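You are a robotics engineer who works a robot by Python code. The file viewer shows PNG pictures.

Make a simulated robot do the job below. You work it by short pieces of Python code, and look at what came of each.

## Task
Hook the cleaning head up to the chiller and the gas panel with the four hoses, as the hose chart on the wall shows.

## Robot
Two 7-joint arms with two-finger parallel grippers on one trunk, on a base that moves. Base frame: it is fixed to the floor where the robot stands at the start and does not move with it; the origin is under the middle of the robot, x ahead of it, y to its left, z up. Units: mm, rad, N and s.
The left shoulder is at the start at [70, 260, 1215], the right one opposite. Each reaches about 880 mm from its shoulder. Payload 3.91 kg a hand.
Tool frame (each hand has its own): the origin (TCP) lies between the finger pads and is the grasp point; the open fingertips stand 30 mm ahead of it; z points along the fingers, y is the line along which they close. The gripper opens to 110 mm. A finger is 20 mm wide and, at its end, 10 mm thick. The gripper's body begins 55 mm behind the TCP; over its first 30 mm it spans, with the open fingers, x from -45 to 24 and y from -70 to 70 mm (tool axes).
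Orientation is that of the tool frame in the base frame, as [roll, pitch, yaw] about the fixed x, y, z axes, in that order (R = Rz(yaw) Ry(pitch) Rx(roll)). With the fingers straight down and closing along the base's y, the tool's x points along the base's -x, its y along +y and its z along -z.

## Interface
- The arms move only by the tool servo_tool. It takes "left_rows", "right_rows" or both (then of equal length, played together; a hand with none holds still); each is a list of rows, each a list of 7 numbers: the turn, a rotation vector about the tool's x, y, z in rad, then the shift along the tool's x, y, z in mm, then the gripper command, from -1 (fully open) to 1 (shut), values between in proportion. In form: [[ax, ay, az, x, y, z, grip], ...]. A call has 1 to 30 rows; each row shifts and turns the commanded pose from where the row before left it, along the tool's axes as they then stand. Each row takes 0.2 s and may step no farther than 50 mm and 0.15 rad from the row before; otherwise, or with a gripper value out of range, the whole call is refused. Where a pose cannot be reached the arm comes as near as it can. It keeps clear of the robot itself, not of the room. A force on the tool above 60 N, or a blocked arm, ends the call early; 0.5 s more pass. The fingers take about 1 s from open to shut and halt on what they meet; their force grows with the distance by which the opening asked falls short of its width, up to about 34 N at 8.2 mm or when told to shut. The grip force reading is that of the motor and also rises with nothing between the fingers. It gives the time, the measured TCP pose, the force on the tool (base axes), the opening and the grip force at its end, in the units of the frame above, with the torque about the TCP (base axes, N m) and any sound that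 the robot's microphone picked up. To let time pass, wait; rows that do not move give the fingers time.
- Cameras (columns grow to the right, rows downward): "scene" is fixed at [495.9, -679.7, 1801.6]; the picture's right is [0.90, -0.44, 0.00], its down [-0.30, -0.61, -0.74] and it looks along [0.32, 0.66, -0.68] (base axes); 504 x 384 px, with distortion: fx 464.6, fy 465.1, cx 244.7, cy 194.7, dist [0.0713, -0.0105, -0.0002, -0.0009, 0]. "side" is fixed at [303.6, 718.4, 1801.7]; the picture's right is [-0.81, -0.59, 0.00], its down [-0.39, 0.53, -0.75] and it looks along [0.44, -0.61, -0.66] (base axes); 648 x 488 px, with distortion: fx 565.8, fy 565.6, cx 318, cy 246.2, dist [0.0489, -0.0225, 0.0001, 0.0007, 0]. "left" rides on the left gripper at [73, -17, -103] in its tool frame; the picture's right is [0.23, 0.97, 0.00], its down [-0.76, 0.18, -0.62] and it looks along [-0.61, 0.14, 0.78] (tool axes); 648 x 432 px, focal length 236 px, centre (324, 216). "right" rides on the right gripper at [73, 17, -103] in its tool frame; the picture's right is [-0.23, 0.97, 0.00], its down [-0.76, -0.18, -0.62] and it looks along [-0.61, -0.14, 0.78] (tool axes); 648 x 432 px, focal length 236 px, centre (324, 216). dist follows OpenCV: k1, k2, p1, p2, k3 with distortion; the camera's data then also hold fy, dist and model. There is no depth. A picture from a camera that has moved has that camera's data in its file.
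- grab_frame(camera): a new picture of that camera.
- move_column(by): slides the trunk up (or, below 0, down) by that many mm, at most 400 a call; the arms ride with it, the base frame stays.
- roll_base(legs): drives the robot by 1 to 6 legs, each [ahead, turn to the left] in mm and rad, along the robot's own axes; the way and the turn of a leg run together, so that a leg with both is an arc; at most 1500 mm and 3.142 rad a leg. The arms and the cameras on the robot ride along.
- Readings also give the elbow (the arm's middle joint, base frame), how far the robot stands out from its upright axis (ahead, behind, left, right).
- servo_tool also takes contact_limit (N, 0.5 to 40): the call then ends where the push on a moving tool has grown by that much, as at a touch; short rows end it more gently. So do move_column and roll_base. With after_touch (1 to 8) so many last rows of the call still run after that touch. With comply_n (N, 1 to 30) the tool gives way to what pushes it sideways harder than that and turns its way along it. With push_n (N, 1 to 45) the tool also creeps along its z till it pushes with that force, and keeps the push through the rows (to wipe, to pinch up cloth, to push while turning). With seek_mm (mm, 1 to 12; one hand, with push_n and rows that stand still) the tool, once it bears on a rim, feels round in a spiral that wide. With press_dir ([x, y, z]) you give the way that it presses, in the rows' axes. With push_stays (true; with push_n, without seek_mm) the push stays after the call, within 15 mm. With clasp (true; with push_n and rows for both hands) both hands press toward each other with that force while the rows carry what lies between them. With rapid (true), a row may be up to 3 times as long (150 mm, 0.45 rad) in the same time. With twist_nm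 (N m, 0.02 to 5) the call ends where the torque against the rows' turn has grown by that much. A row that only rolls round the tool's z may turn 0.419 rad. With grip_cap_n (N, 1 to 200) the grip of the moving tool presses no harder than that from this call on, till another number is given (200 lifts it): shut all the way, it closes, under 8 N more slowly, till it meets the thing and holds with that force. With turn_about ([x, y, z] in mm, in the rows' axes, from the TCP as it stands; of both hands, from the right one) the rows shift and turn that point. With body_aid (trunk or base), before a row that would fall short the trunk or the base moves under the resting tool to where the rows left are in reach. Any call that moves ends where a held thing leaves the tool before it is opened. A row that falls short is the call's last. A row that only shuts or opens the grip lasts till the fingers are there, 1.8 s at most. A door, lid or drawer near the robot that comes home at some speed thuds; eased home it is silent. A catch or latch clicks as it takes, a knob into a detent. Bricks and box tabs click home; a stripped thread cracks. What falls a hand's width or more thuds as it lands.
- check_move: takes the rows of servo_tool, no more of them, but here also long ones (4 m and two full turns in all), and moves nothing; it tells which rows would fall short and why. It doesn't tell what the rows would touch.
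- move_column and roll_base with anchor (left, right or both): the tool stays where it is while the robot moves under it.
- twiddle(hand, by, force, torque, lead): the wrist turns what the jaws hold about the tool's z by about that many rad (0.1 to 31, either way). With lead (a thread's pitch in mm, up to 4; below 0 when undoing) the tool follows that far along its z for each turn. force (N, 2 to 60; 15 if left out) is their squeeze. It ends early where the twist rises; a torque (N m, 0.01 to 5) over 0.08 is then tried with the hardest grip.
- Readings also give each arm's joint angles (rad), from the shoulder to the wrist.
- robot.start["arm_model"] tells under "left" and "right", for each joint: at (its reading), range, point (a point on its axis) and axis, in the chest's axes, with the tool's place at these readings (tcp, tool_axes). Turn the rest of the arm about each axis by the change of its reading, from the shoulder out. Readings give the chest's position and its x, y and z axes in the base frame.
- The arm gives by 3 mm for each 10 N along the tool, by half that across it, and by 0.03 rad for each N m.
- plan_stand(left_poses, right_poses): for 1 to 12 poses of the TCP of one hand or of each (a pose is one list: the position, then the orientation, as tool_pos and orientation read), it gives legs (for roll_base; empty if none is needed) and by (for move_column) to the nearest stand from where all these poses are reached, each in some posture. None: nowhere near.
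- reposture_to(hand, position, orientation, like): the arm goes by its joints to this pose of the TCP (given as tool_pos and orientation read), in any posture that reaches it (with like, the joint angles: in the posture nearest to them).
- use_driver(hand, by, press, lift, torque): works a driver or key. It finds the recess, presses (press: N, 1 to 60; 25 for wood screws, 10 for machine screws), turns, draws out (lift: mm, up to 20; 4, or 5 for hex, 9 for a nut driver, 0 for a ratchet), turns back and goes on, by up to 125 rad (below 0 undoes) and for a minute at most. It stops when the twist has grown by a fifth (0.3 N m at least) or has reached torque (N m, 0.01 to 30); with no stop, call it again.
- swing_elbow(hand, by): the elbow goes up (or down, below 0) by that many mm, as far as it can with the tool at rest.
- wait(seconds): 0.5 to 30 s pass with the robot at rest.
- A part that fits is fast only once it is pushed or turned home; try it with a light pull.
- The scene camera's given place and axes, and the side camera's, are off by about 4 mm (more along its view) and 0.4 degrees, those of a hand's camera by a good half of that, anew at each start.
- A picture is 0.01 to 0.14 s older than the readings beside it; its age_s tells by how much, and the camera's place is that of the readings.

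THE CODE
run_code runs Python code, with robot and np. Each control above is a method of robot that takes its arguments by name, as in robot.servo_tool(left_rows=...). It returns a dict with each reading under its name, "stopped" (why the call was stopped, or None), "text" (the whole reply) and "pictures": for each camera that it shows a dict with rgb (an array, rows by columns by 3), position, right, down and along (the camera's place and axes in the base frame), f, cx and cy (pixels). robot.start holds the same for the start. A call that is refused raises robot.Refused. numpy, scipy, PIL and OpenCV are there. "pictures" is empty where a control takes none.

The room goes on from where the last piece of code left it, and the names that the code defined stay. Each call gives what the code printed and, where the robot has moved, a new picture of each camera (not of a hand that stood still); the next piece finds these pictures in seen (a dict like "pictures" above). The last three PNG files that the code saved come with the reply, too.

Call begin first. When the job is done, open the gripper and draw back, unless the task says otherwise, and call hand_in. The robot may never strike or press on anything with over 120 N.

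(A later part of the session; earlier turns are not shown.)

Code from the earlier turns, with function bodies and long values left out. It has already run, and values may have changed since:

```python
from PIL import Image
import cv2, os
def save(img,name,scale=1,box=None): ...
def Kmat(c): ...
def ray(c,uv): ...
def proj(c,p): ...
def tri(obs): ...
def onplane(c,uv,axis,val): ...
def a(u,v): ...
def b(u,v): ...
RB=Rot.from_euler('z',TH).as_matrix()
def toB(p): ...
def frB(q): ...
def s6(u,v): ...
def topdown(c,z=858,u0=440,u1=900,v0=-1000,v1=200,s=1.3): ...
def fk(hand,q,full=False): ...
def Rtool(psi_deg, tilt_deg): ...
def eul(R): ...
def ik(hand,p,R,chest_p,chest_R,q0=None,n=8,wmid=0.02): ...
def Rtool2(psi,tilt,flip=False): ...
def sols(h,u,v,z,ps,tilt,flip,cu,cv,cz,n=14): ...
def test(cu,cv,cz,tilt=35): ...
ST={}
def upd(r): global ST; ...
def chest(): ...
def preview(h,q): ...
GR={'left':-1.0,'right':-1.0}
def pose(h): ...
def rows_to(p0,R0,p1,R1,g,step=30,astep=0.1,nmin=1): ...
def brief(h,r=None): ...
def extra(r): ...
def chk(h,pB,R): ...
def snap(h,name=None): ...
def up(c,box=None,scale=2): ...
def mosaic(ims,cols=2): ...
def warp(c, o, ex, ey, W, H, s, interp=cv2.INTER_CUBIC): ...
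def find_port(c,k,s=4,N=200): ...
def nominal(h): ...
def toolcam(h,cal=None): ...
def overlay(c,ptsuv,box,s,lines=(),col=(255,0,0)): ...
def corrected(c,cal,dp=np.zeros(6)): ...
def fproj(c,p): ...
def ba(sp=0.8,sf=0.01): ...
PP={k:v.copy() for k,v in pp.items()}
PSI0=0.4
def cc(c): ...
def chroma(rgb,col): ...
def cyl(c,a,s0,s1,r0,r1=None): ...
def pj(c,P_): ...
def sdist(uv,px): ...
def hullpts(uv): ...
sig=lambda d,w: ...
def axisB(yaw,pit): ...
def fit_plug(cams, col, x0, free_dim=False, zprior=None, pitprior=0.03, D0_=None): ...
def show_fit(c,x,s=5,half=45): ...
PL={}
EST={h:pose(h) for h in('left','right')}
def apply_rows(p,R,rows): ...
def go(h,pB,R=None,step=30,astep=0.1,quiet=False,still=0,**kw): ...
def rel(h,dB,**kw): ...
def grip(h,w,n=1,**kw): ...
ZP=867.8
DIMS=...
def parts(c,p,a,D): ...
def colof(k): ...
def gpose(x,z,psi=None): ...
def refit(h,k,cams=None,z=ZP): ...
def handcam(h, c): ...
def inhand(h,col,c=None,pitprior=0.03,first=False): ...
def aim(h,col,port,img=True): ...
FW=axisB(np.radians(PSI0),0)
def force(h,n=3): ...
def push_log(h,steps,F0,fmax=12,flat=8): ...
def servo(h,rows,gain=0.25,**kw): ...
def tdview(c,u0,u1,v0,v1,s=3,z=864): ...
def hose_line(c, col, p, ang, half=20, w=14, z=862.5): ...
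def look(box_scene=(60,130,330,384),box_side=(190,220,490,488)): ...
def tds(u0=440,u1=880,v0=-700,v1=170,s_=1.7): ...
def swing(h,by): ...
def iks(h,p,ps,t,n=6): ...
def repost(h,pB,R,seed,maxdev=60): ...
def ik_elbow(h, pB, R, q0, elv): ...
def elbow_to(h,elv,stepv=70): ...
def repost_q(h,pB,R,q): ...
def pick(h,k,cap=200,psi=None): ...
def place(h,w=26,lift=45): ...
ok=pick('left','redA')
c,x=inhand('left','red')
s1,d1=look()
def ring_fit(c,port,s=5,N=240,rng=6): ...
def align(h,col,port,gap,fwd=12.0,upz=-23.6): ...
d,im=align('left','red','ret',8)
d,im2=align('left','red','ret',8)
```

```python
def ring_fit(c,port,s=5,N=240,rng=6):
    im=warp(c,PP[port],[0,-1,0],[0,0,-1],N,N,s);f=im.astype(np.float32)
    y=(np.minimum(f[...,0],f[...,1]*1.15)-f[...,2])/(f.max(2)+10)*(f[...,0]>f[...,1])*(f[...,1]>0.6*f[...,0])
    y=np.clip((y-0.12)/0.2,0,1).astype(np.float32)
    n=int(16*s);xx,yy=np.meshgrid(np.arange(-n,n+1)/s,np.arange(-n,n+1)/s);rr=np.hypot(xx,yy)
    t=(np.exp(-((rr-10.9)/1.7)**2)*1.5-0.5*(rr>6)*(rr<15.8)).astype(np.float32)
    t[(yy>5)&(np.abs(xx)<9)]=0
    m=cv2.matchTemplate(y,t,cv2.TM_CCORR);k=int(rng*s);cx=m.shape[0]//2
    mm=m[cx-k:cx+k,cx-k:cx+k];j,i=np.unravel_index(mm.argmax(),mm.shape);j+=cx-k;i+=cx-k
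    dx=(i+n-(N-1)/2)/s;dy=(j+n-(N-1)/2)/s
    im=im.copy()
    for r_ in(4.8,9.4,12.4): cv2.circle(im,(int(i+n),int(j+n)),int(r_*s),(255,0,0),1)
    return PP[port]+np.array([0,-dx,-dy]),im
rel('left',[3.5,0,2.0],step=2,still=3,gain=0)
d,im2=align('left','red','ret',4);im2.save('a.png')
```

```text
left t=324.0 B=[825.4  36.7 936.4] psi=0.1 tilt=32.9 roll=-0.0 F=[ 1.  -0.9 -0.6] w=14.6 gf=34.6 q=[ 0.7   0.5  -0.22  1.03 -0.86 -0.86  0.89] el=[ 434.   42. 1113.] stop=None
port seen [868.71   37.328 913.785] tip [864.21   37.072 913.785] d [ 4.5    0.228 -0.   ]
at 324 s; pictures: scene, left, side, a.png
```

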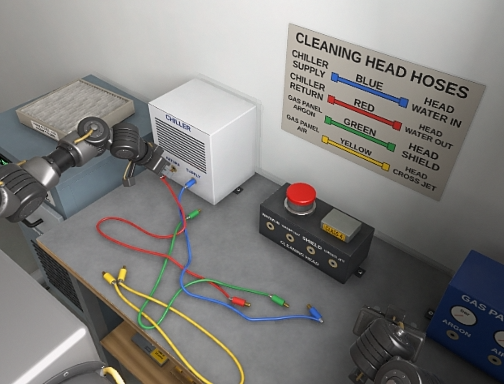

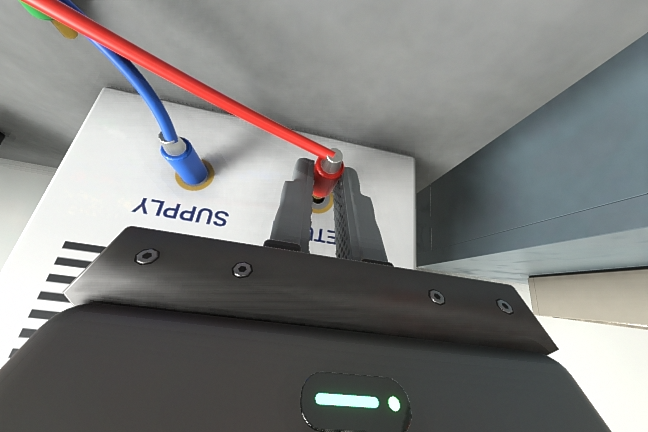

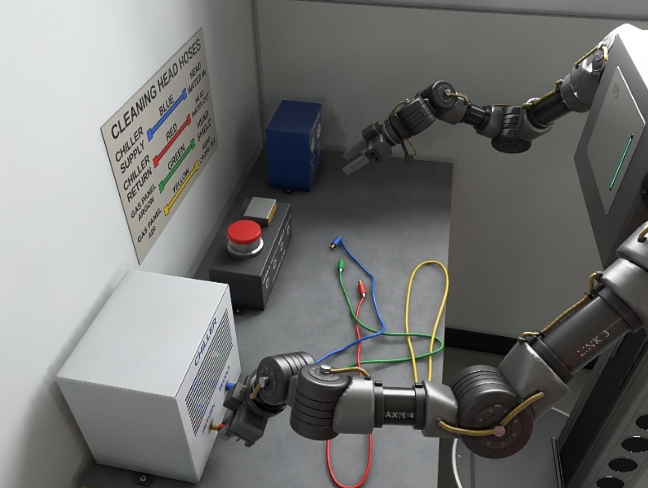

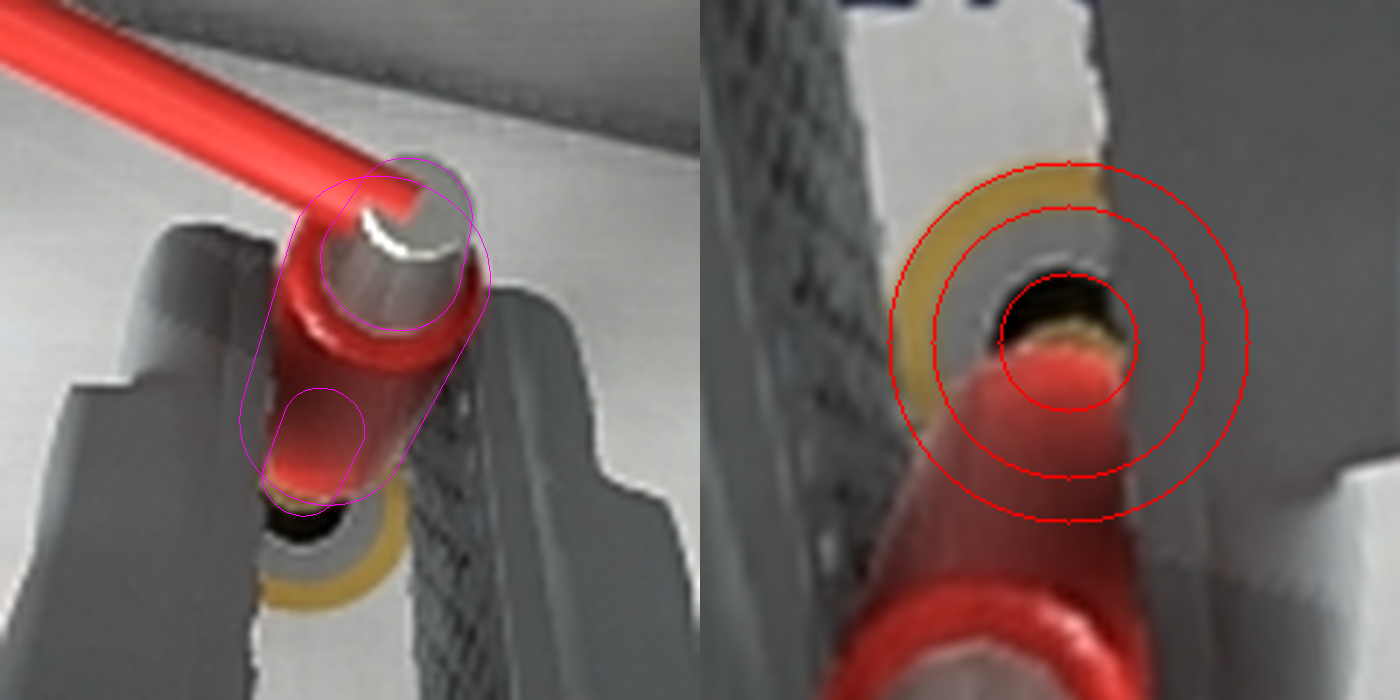

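```python
def stepF(h,dB,F0,tag=''):
    p0,R0=EST[h];rows=rows_to(p0,R0,p0+frB(dB),R0,GR[h],1.0)+[[0,0,0,0,0,0,GR[h]]]*3
    r=servo(h,rows,gain=0);F=toB(ST[h+'_force'])-F0
    print(f"{tag} cmd {np.round(toB(EST[h][0]),1)} meas {np.round(toB(pose(h)[0]),1)} F {np.round(F,1)} w {ST[h+'_width']}")
    return F,('snap' in r['text'] or 'click' in r['text']),r
def insert(h,port,F0,tipoff=39.8,fmax=24):
    F=np.zeros(3)
    for i in range(24):
        lat=np.where(np.abs(F[1:])>1.5,np.clip(F[1:]*0.15,-.6,.6),0)
        F,sn,r=stepF(h,FW*1.5+[0,lat[0],lat[1]],F0,i)
        depth=toB(pose(h)[0])[0]+tipoff-PP[port][0]
        if sn: print('SNAP at depth',round(depth,1));return True
        if r['stopped']: return False
        if F[0]<-9 and depth<3.5: print('blocked at the rim, depth',round(depth,1));return False
        if F[0]<-fmax: print('force limit, depth',round(depth,1));return False
    return False
def finish(h,F0):
    F=toB(force(h)@RB.T)-F0
    for i in range(3):
        if F[0]<-17: break
        F,_,_=stepF(h,FW*1.2,F0,'seat')
    F,_,_=stepF(h,FW*max(F[0]*0.4,-9),F0,'ease')
    u0=toB(pose(h)[0])[0]
    for i in range(8):
        F,_,_=stepF(h,FW*-1.5,F0,'pull')
        if F[0]>4.5: break
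    held=F[0]>4.5 and u0-toB(pose(h)[0])[0]<3.5
    print('held',held)
    stepF(h,FW*2.5,F0,'neutral');return held
def release(h):
    grip(h,32,2);rel(h,[-15,0,30],step=6,quiet=True);rel(h,[-35,0,15],step=12,still=2)
    return snap(h)
rel('left',[0,0,1.2],step=2,still=2,gain=0,quiet=True)
F0=force('left',5);print(F0)
ok=insert('left','ret',F0)
up(snap('left'),(250,110,400,250),5).save('a.png')
```

```text
[-0.041 -0.091 -0.2  ]
0 cmd [826.   36.8 938.6] meas [826.6  36.8 937.8] F [0.2 0.2 0. ] w 14.6
1 cmd [827.5  36.8 938.6] meas [827.6  37.4 938.9] F [-1.9 -1.6  0.1] w 14.6
2 cmd [829.   36.6 938.6] meas [829.4  36.8 938.3] F [-2.2 -0.9  1.3] w 14.6
3 cmd [830.5  36.6 938.6] meas [830.4  38.  938.3] F [-3.5  0.9  0.9] w 14.6
4 cmd [832.   36.6 938.6] meas [831.7  37.  939.2] F [-5.8  1.5  2.7] w 14.6
5 cmd [833.5  36.6 939. ] meas [834.3  36.7 939. ] F [-3.4  1.1 -0.1] w 14.6
6 cmd [835.   36.6 939. ] meas [834.7  36.8 939. ] F [-3.6  1.5  1.6] w 14.6
7 cmd [836.5  36.6 939.2] meas [834.4  36.8 939.6] F [-6.3  1.7 -0.4] w 14.6
8 cmd [838.   36.9 939.2] meas [834.5  36.8 939.7] F [-6.1  1.   0.3] w 14.6
9 cmd [839.5  36.9 939.2] meas [834.5  36.8 938.3] F [-10.3   1.1   1.5] w 14.6
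10 cmd [841.   36.9 939.5] meas [834.8  36.9 938.4] F [-10.6   0.6   0.5] w 14.6
11 cmd [842.5  36.9 939.5] meas [836.   37.9 939.4] F [-13.6  -1.1   1. ] w 14.6
12 cmd [844.   36.9 939.5] meas [836.3  37.8 939.5] F [-15.4  -0.7  -0.3] w 14.6
  >> heard: snap
13 cmd [845.5  37.  939.5] meas [840.   38.  939.7] F [-12.2  -0.9   1.4] w 14.6
SNAP at depth 11.1
at 341 s; pictures: scene, left, side, a.png
```

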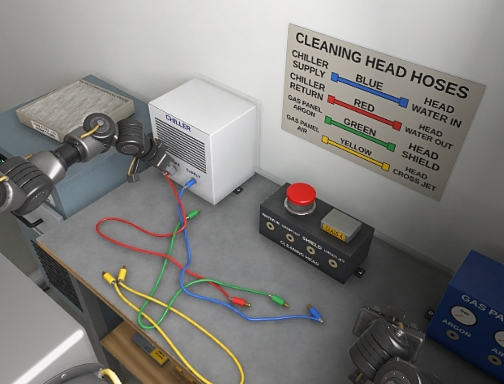

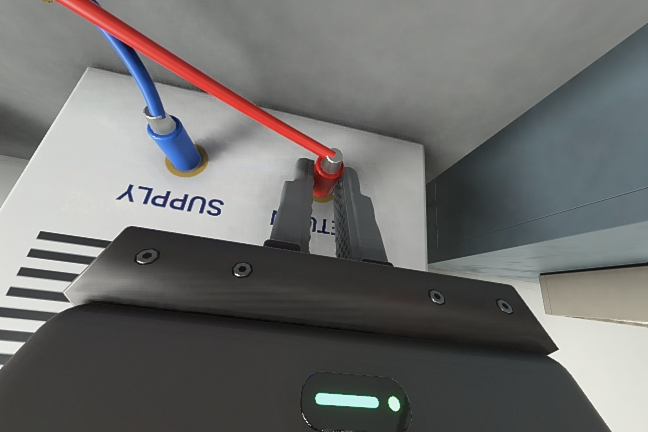

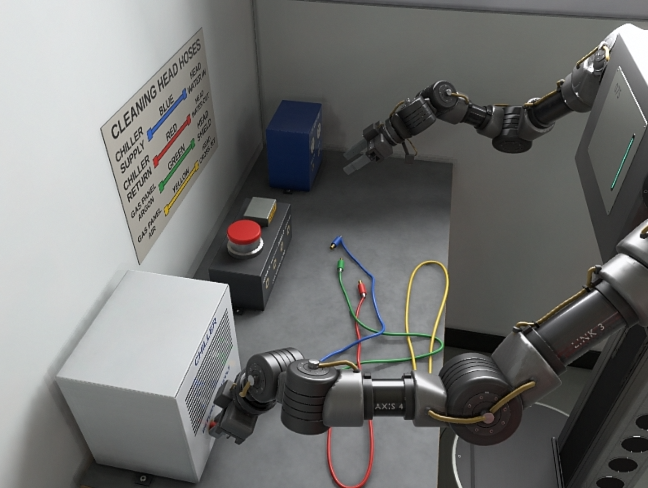

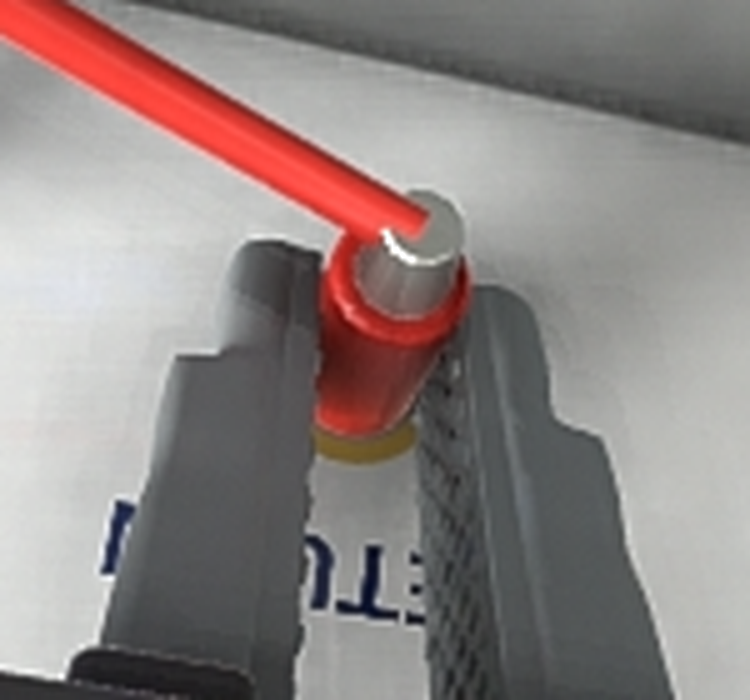

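```python
held=finish('left',F0)
if held:
    c=release('left');up(c,(100,0,500,260),3).save('a.png')
    go('left',[740,-90,990],Rtool(0,36),still=2)
    c=cc(snap('left'));tdview(c,620,880,-260,60,4,866).save('b.png');tds()
```

```text
seat cmd [846.7  37.  939.5] meas [840.4  38.1 939.8] F [-14.5  -0.8   0.1] w 14.6
seat cmd [847.9  37.  939.5] meas [840.4  38.1 939.8] F [-15.1  -1.4   1.1] w 14.6
seat cmd [849.1  37.  939.5] meas [840.6  38.1 939.8] F [-21.7  -1.7   1. ] w 14.6
ease cmd [840.4  36.9 939.5] meas [840.2  38.  939.3] F [-2.   1.7 -0.7] w 14.6
pull cmd [838.9  36.9 939.5] meas [840.1  37.9 939.2] F [ 3.3  3.1 -0.8] w 14.6
pull cmd [837.4  36.9 939.5] meas [840.1  36.7 938.9] F [ 6.1  3.4 -2.1] w 14.6
held True
neutral cmd [839.9  36.9 939.5] meas [840.3  36.8 939.1] F [-0.4  0.9 -1.1] w 14.6
left t=352.2 B=[840.5  36.6 940.1] psi=0.2 tilt=33.1 roll=0.0 F=[ 0.3 -0.7 -0.6] w=31.5 gf=0.2 q=[ 0.76  0.48 -0.24  0.95 -0.82 -0.84  0.84] el=[ 447.   37. 1126.] stop=None
left t=355.1 B=[787.5  37.5 984.4] psi=0.3 tilt=32.9 roll=-0.0 F=[ 0.2  0.6 -0.2] w=31.5 gf=0.0 q=[ 0.65  0.52 -0.06  1.28 -1.19 -1.    1.14] el=[ 415.   54. 1104.] stop=None
left t=356.7 B=[739.1 -90.4 989.5] psi=0.2 tilt=35.9 roll=0.2 F=[-0.1  0.2  0. ] w=31.5 gf=0.1 q=[ 0.56  0.42 -0.2   1.66 -1.42 -1.17  1.64] el=[ 404.   16. 1072.] stop=None
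at 357 s; pictures: scene, left, side, a.png, b.png, c.png
```

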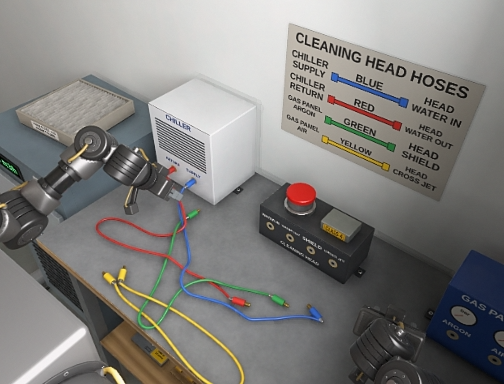

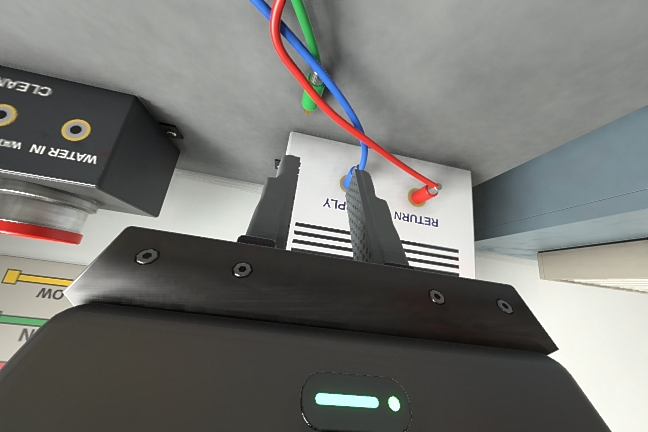

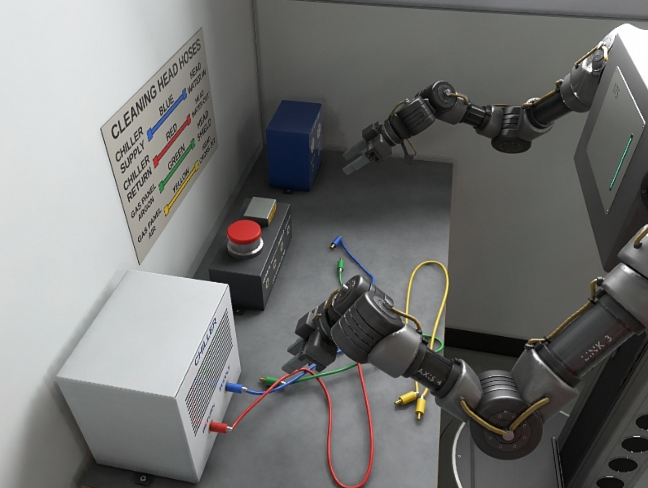

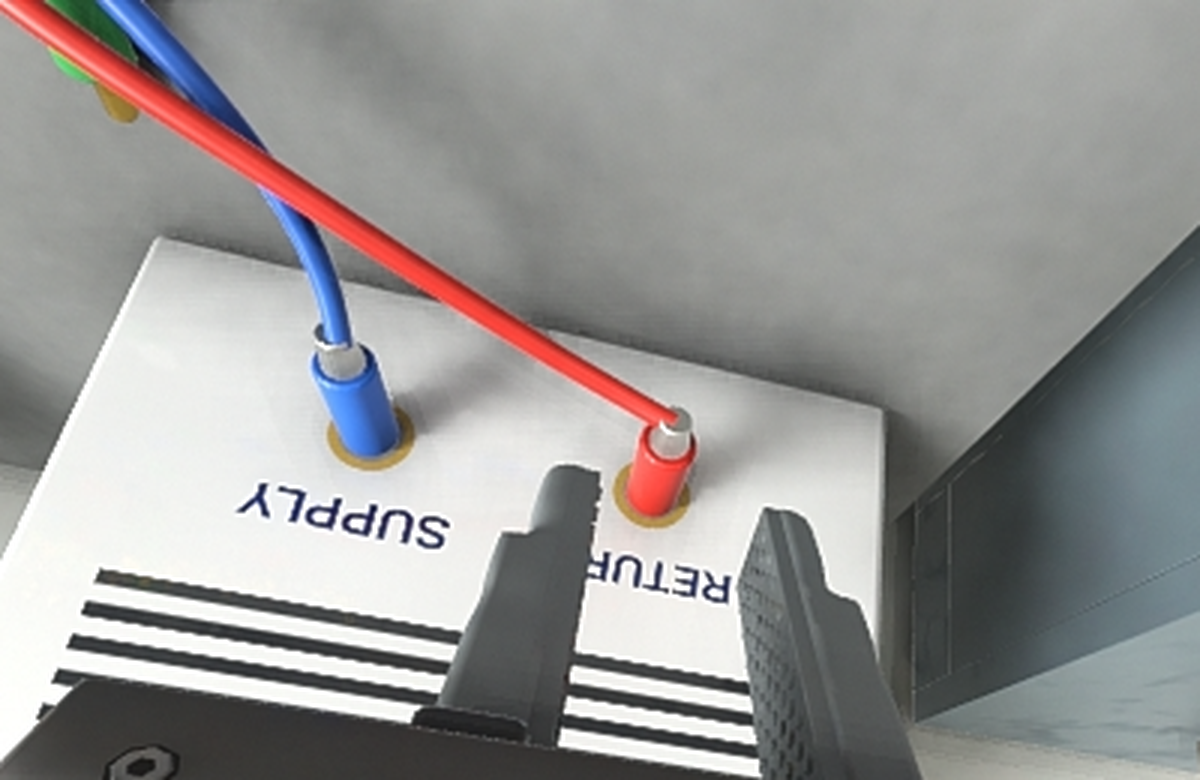

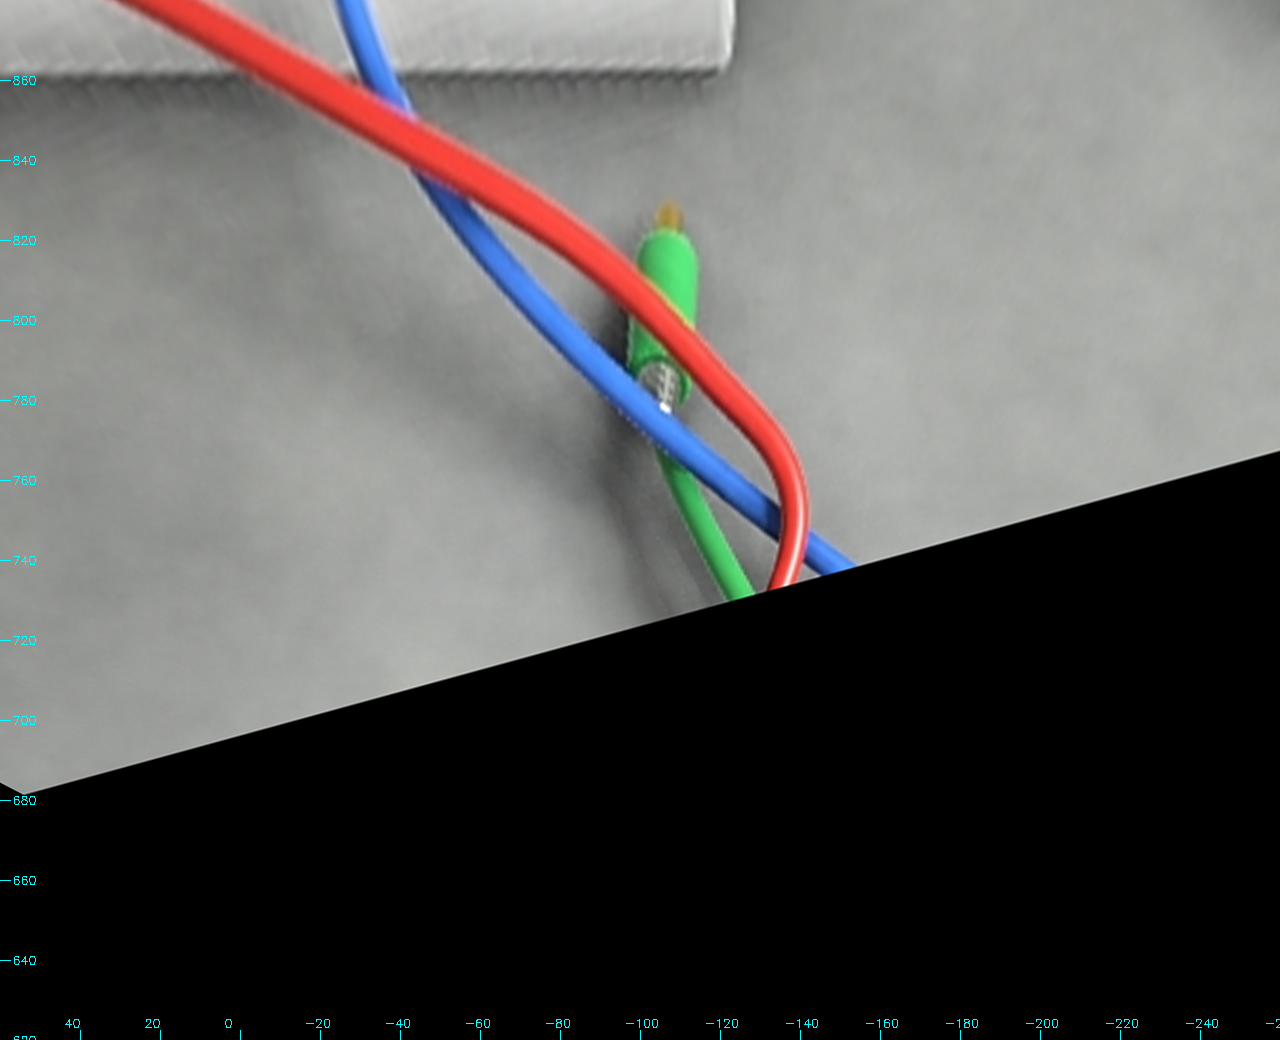

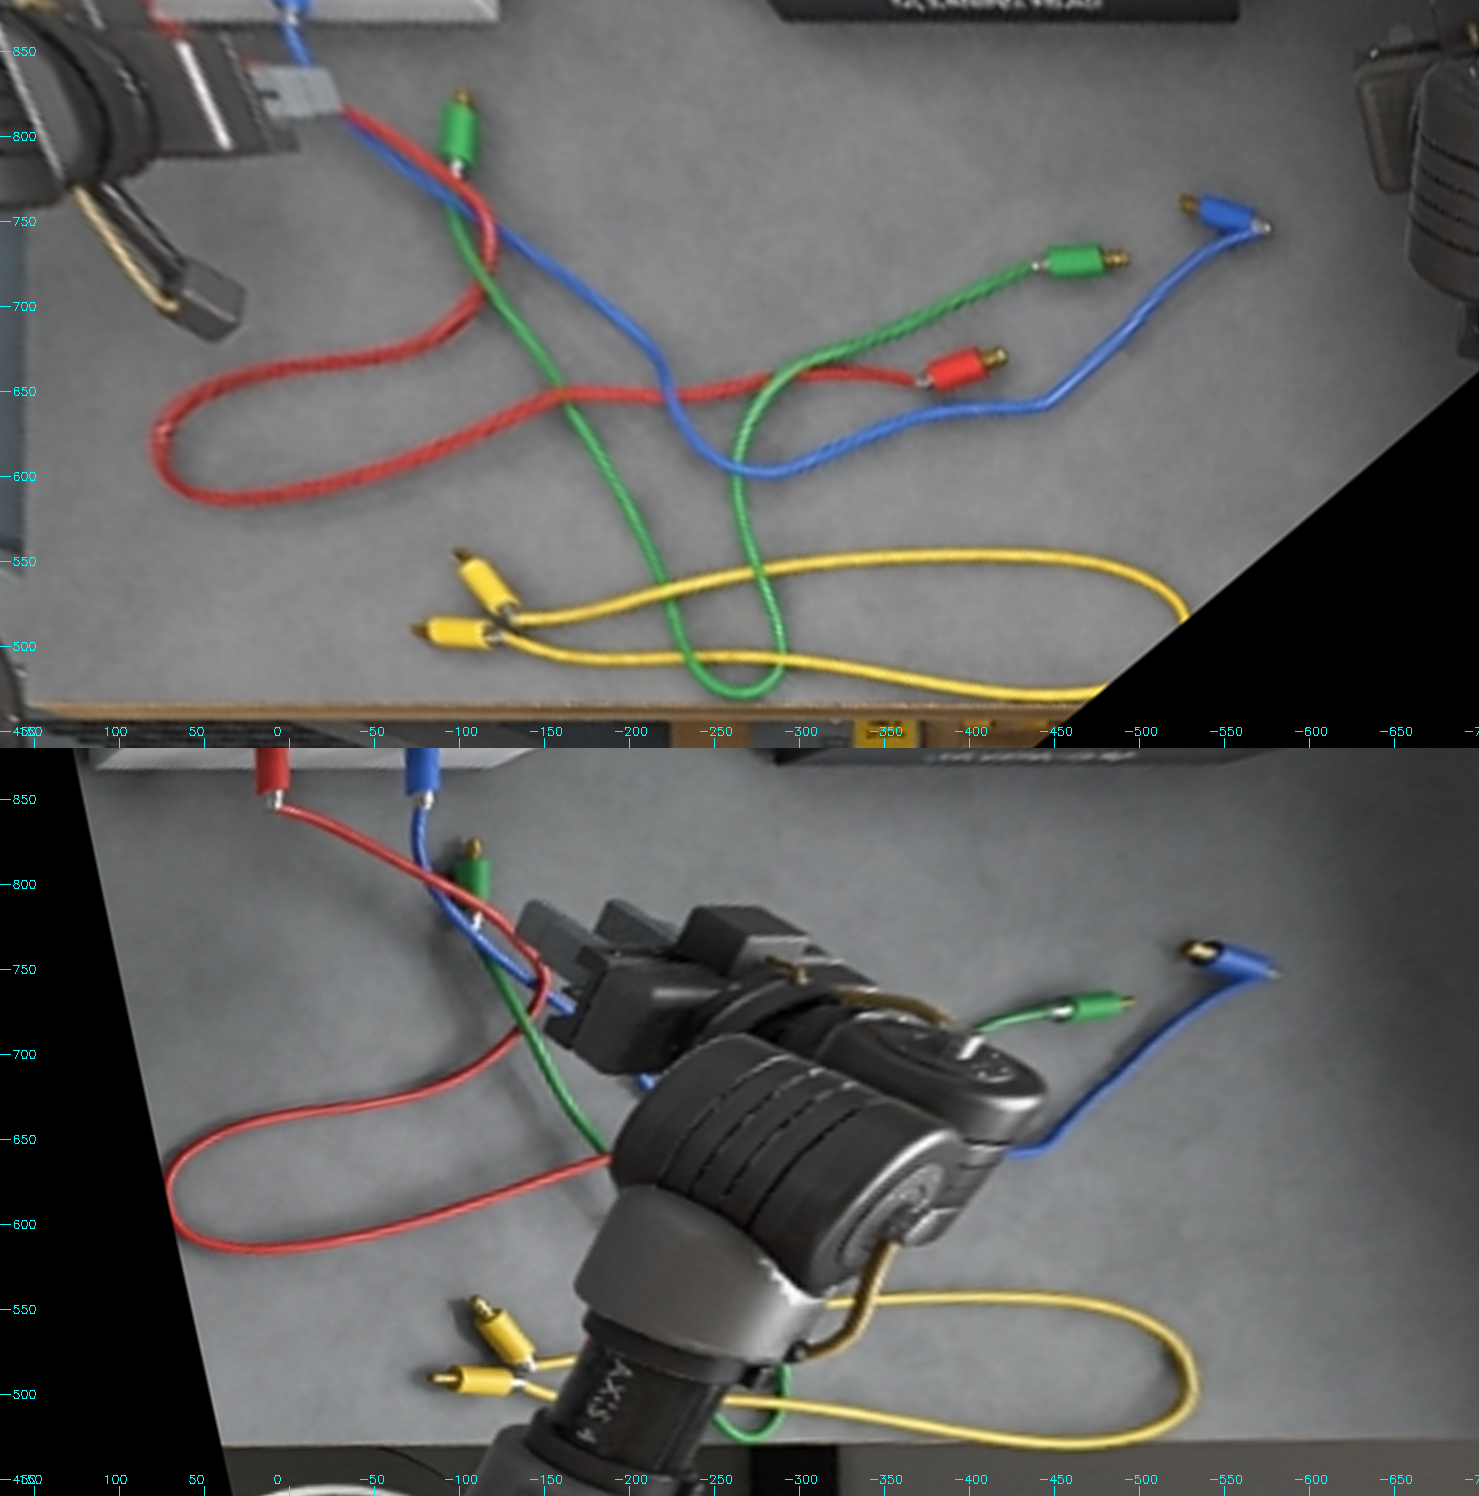

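```python
go('left',[730,-20,1040],Rtool(0,50))
cp,cR=chest()
for dz in (0,-60,-120):
    for k in('h1','h2'):
        e,mg,q=ik('right',frB([PP[k][0]-20,PP[k][1],938]),Rtool(0.4,33),cp+[0,0,dz],cR,q0=[0.9,-0.2,-0.9,0.7,-0.2,-0.9,1.2],n=1,wmid=0.05)[0];print(dz,k,round(e,3),round(mg,2),q)
iks('right',[752,-560,892],75,33)
grip('right',28)
go('right',[745,-600,985],Rtool(40,42),astep=0.08)
go('right',[750,-570,930],Rtool(72,33),astep=0.08,still=2)
c=cc(snap('right'));tdview(c,680,820,-610,-440,6,866).save('a.png')
```

```text
left t=357.8 B=[ 734.3  -21.8 1040.6] psi=0.2 tilt=50.0 roll=-0.0 F=[ 0.8  0.8 -0.8] w=31.5 gf=0.1 q=[ 0.42  0.65 -0.17  1.86 -1.   -0.98  1.39] el=[ 340.   94. 1084.] stop=None
0 h1 0.005 0.08 [ 1.008 -0.322 -0.838  0.445 -0.204 -0.958  1.052]
0 h2 0.001 0.3 [ 0.993 -0.1   -0.954  0.734 -0.534 -0.999  1.397]
-60 h1 0.002 0.15 [ 1.071 -0.248 -0.86   0.65  -0.507 -1.108  1.334]
-60 h2 0.001 0.32 [ 1.034 -0.079 -0.844  0.867 -0.733 -1.138  1.501]
-120 h1 0.001 0.16 [ 1.137 -0.238 -0.77   0.736 -0.717 -1.222  1.466]
-120 h2 0.001 0.29 [ 1.045 -0.109 -0.642  0.957 -0.854 -1.317  1.469]
right [752, -560, 892] 75 33 0.63 [ 1.11  0.49 -1.5   1.1  -0.84  0.12  0.78] [ 518. -802. 1199.]
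right [752, -560, 892] 75 33 0.22 [ 1.41 -0.18  2.34  0.98  1.15 -0.18  2.47] [ 569. -601. 1270.]
right t=359.6 B=[ 740.3 -718.  1018.8] psi=10.1 tilt=50.1 roll=-0.1 F=[ 0.4 -0.3  0. ] w=28.5 gf=0.1 q=[ 0.36  0.6  -0.16  1.85 -0.95 -0.9   1.21] el=[ 348. -862. 1067.] stop=None
right t=361.5 B=[ 743.8 -601.   985.8] psi=40.3 tilt=42.0 roll=-0.3 F=[ 0.4 -0.9 -0.1] w=28.5 gf=0.0 q=[ 0.58  0.48 -0.36  1.62 -1.22 -0.67  1.05] el=[ 418. -822. 1084.] stop=None
right t=363.8 B=[ 750.6 -572.7  929.3] psi=72.0 tilt=33.2 roll=0.1 F=[-1.1  0.   0.9] w=28.5 gf=0.1 q=[ 0.87  0.44 -0.73  1.12 -1.28 -0.3   0.56] el=[ 484. -794. 1141.] stop=None
at 364 s; pictures: scene, right, left, side, a.png
```

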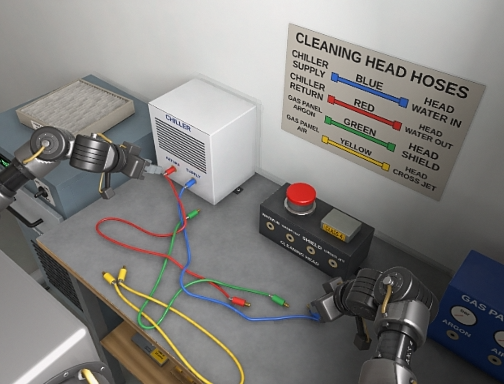

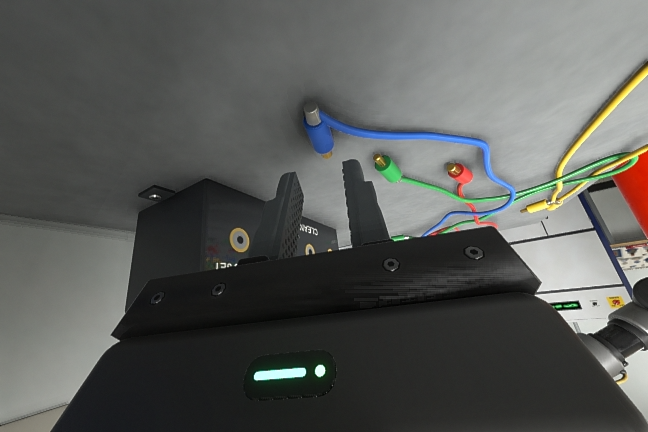

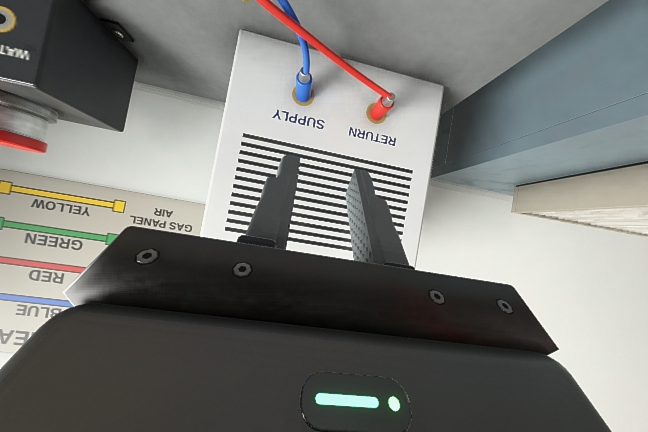

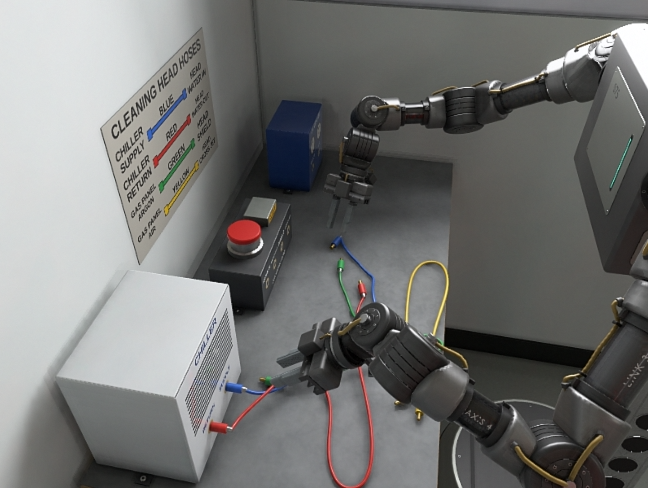

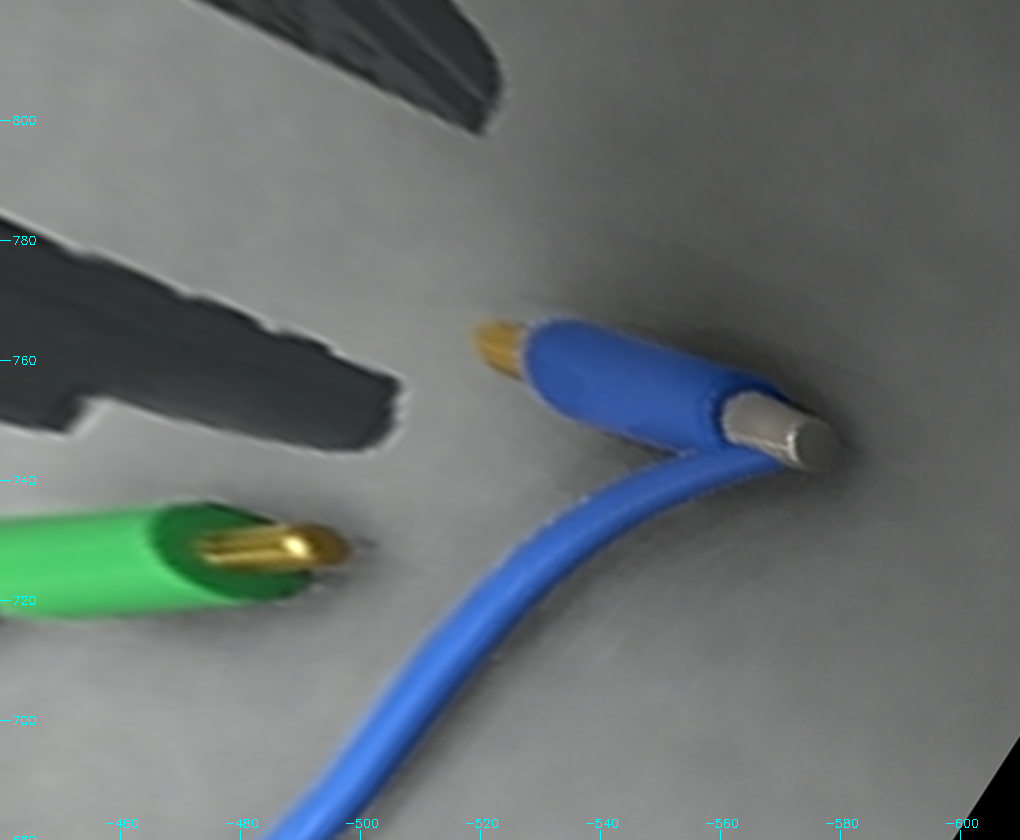

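```python
go('right',[745,-600,985],Rtool(40,42),astep=0.08,quiet=True)
go('right',[740,-730,1020],Rtool(10,50))
grip('left',22)
go('left',[730,-300,1010],Rtool(-25,45),quiet=True)
go('left',[700,-495,935],Rtool(-35,33),still=2)
c=cc(snap('left'));tdview(c,660,820,-610,-440,5,863).save('a.png')
q,an=hose_line(c,'blue',[716,-513],-35,half=10,w=12,z=863)
```

```text
right t=367.6 B=[ 742.4 -728.1 1022.9] psi=9.8 tilt=49.9 roll=-0.2 F=[-0.5  0.7  0. ] w=28.5 gf=0.1 q=[ 0.42  0.73 -0.32  1.85 -0.87 -0.83  1.32] el=[ 350. -901. 1100.] stop=None
left t=368.2 B=[ 734.2  -22.7 1038.8] psi=0.2 tilt=50.0 roll=-0.0 F=[0.3 0.3 0.1] w=21.6 gf=0.0 q=[ 0.42  0.65 -0.17  1.86 -1.   -0.98  1.4 ] el=[ 343.   90. 1085.] stop=None
left t=373.2 B=[ 698.2 -495.8  935.6] psi=-34.9 tilt=33.1 roll=-0.0 F=[0.2 0.4 0.1] w=21.6 gf=0.0 q=[ 0.7  -0.09 -0.87  1.29 -0.77 -1.12  1.1 ] el=[ 449. -189. 1080.] stop=None
hose [ 713.92  -515.971  863.   ] -44.8 rows 1.0 width 6.9
at 373 s; pictures: scene, right, left, side, a.png
```

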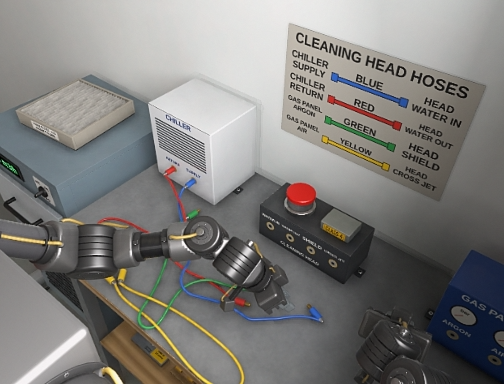

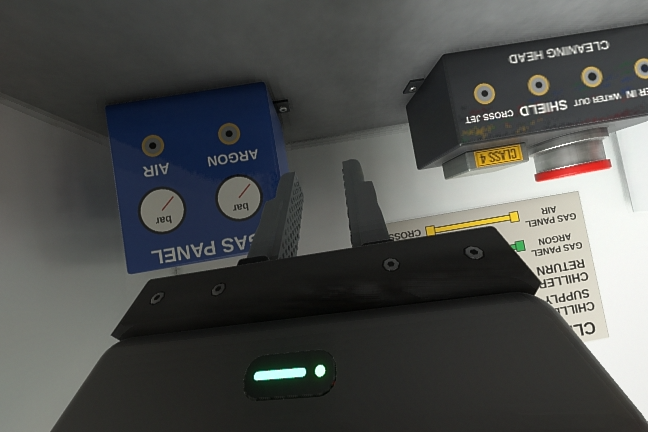

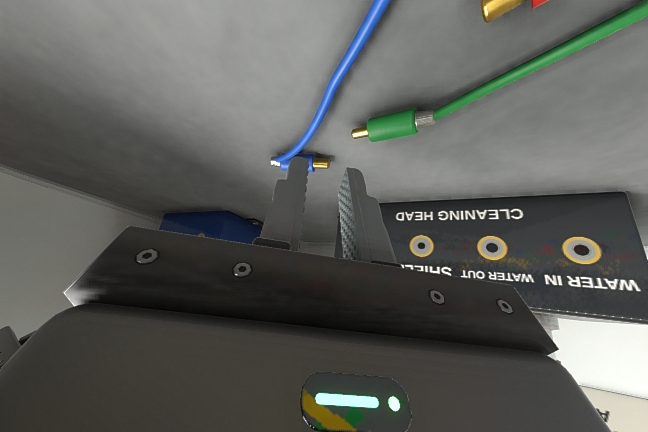

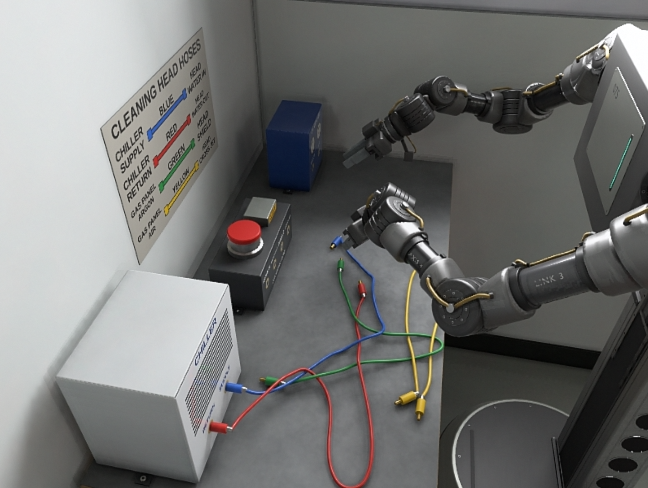

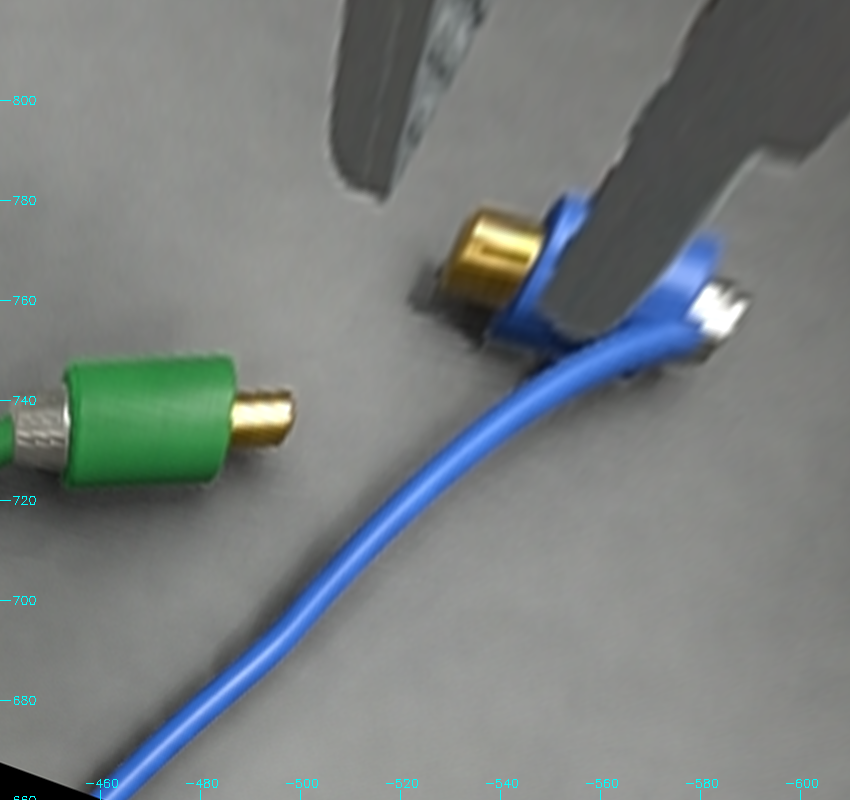

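```python
grip('left',16)
go('left',[712.5,-514.5,902],Rtool(-45,33),step=10,quiet=True,still=1)
go('left',[712.5,-514.5,891.2],step=1.5,still=1,contact_limit=5)
grip('left',0,2,grip_cap_n=16)
go('left',[712,-505,965],Rtool(-40,33),step=8,still=4)
s1,d1=look()
go('left',[755,-350,965],Rtool(15,33),step=12,astep=0.06,still=4)
s2,d2=look()
mosaic([up(d1,(280,190,420,330),5),up(d2,(250,240,390,380),5)]).save('a.png')
```

```text
left t=373.8 B=[ 698.4 -495.3  935.4] psi=-34.9 tilt=33.1 roll=-0.0 F=[ 0.8 -0.6  0.5] w=15.6 gf=0.0 q=[ 0.7  -0.09 -0.87  1.28 -0.77 -1.12  1.1 ] el=[ 452. -190. 1076.] stop=None
left t=377.2 B=[ 712.4 -514.3  891. ] psi=-44.8 tilt=32.9 roll=0.0 F=[-0.1 -0.1 -0.7] w=15.6 gf=0.1 q=[ 0.76 -0.13 -0.96  1.03 -0.67 -0.86  0.9 ] el=[ 468. -204. 1093.] stop=None
left t=378.8 B=[ 712.3 -514.2  891.1] psi=-45.1 tilt=32.9 roll=-0.0 F=[ 0.4  0.2 -0.3] w=5.0 gf=17.6 q=[ 0.76 -0.13 -0.96  1.03 -0.68 -0.85  0.89] el=[ 463. -202. 1094.] stop=None
left t=381.7 B=[ 712.8 -505.4  964.3] psi=-40.1 tilt=32.8 roll=0.0 F=[ 1.   1.  -0.3] w=5.0 gf=17.4 q=[ 0.77 -0.14 -0.79  1.22 -0.92 -1.09  1.09] el=[ 470. -202. 1097.] stop=None
left t=386.7 B=[ 756.3 -350.2  965.9] psi=14.9 tilt=33.1 roll=-0.0 F=[-0.2 -0.6 -0.7] w=5.0 gf=17.0 q=[ 0.71  0.   -0.77  1.37 -0.54 -1.56  1.5 ] el=[ 457. -154. 1077.] stop=None
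at 387 s; pictures: scene, left, side, b.png, a.png
```

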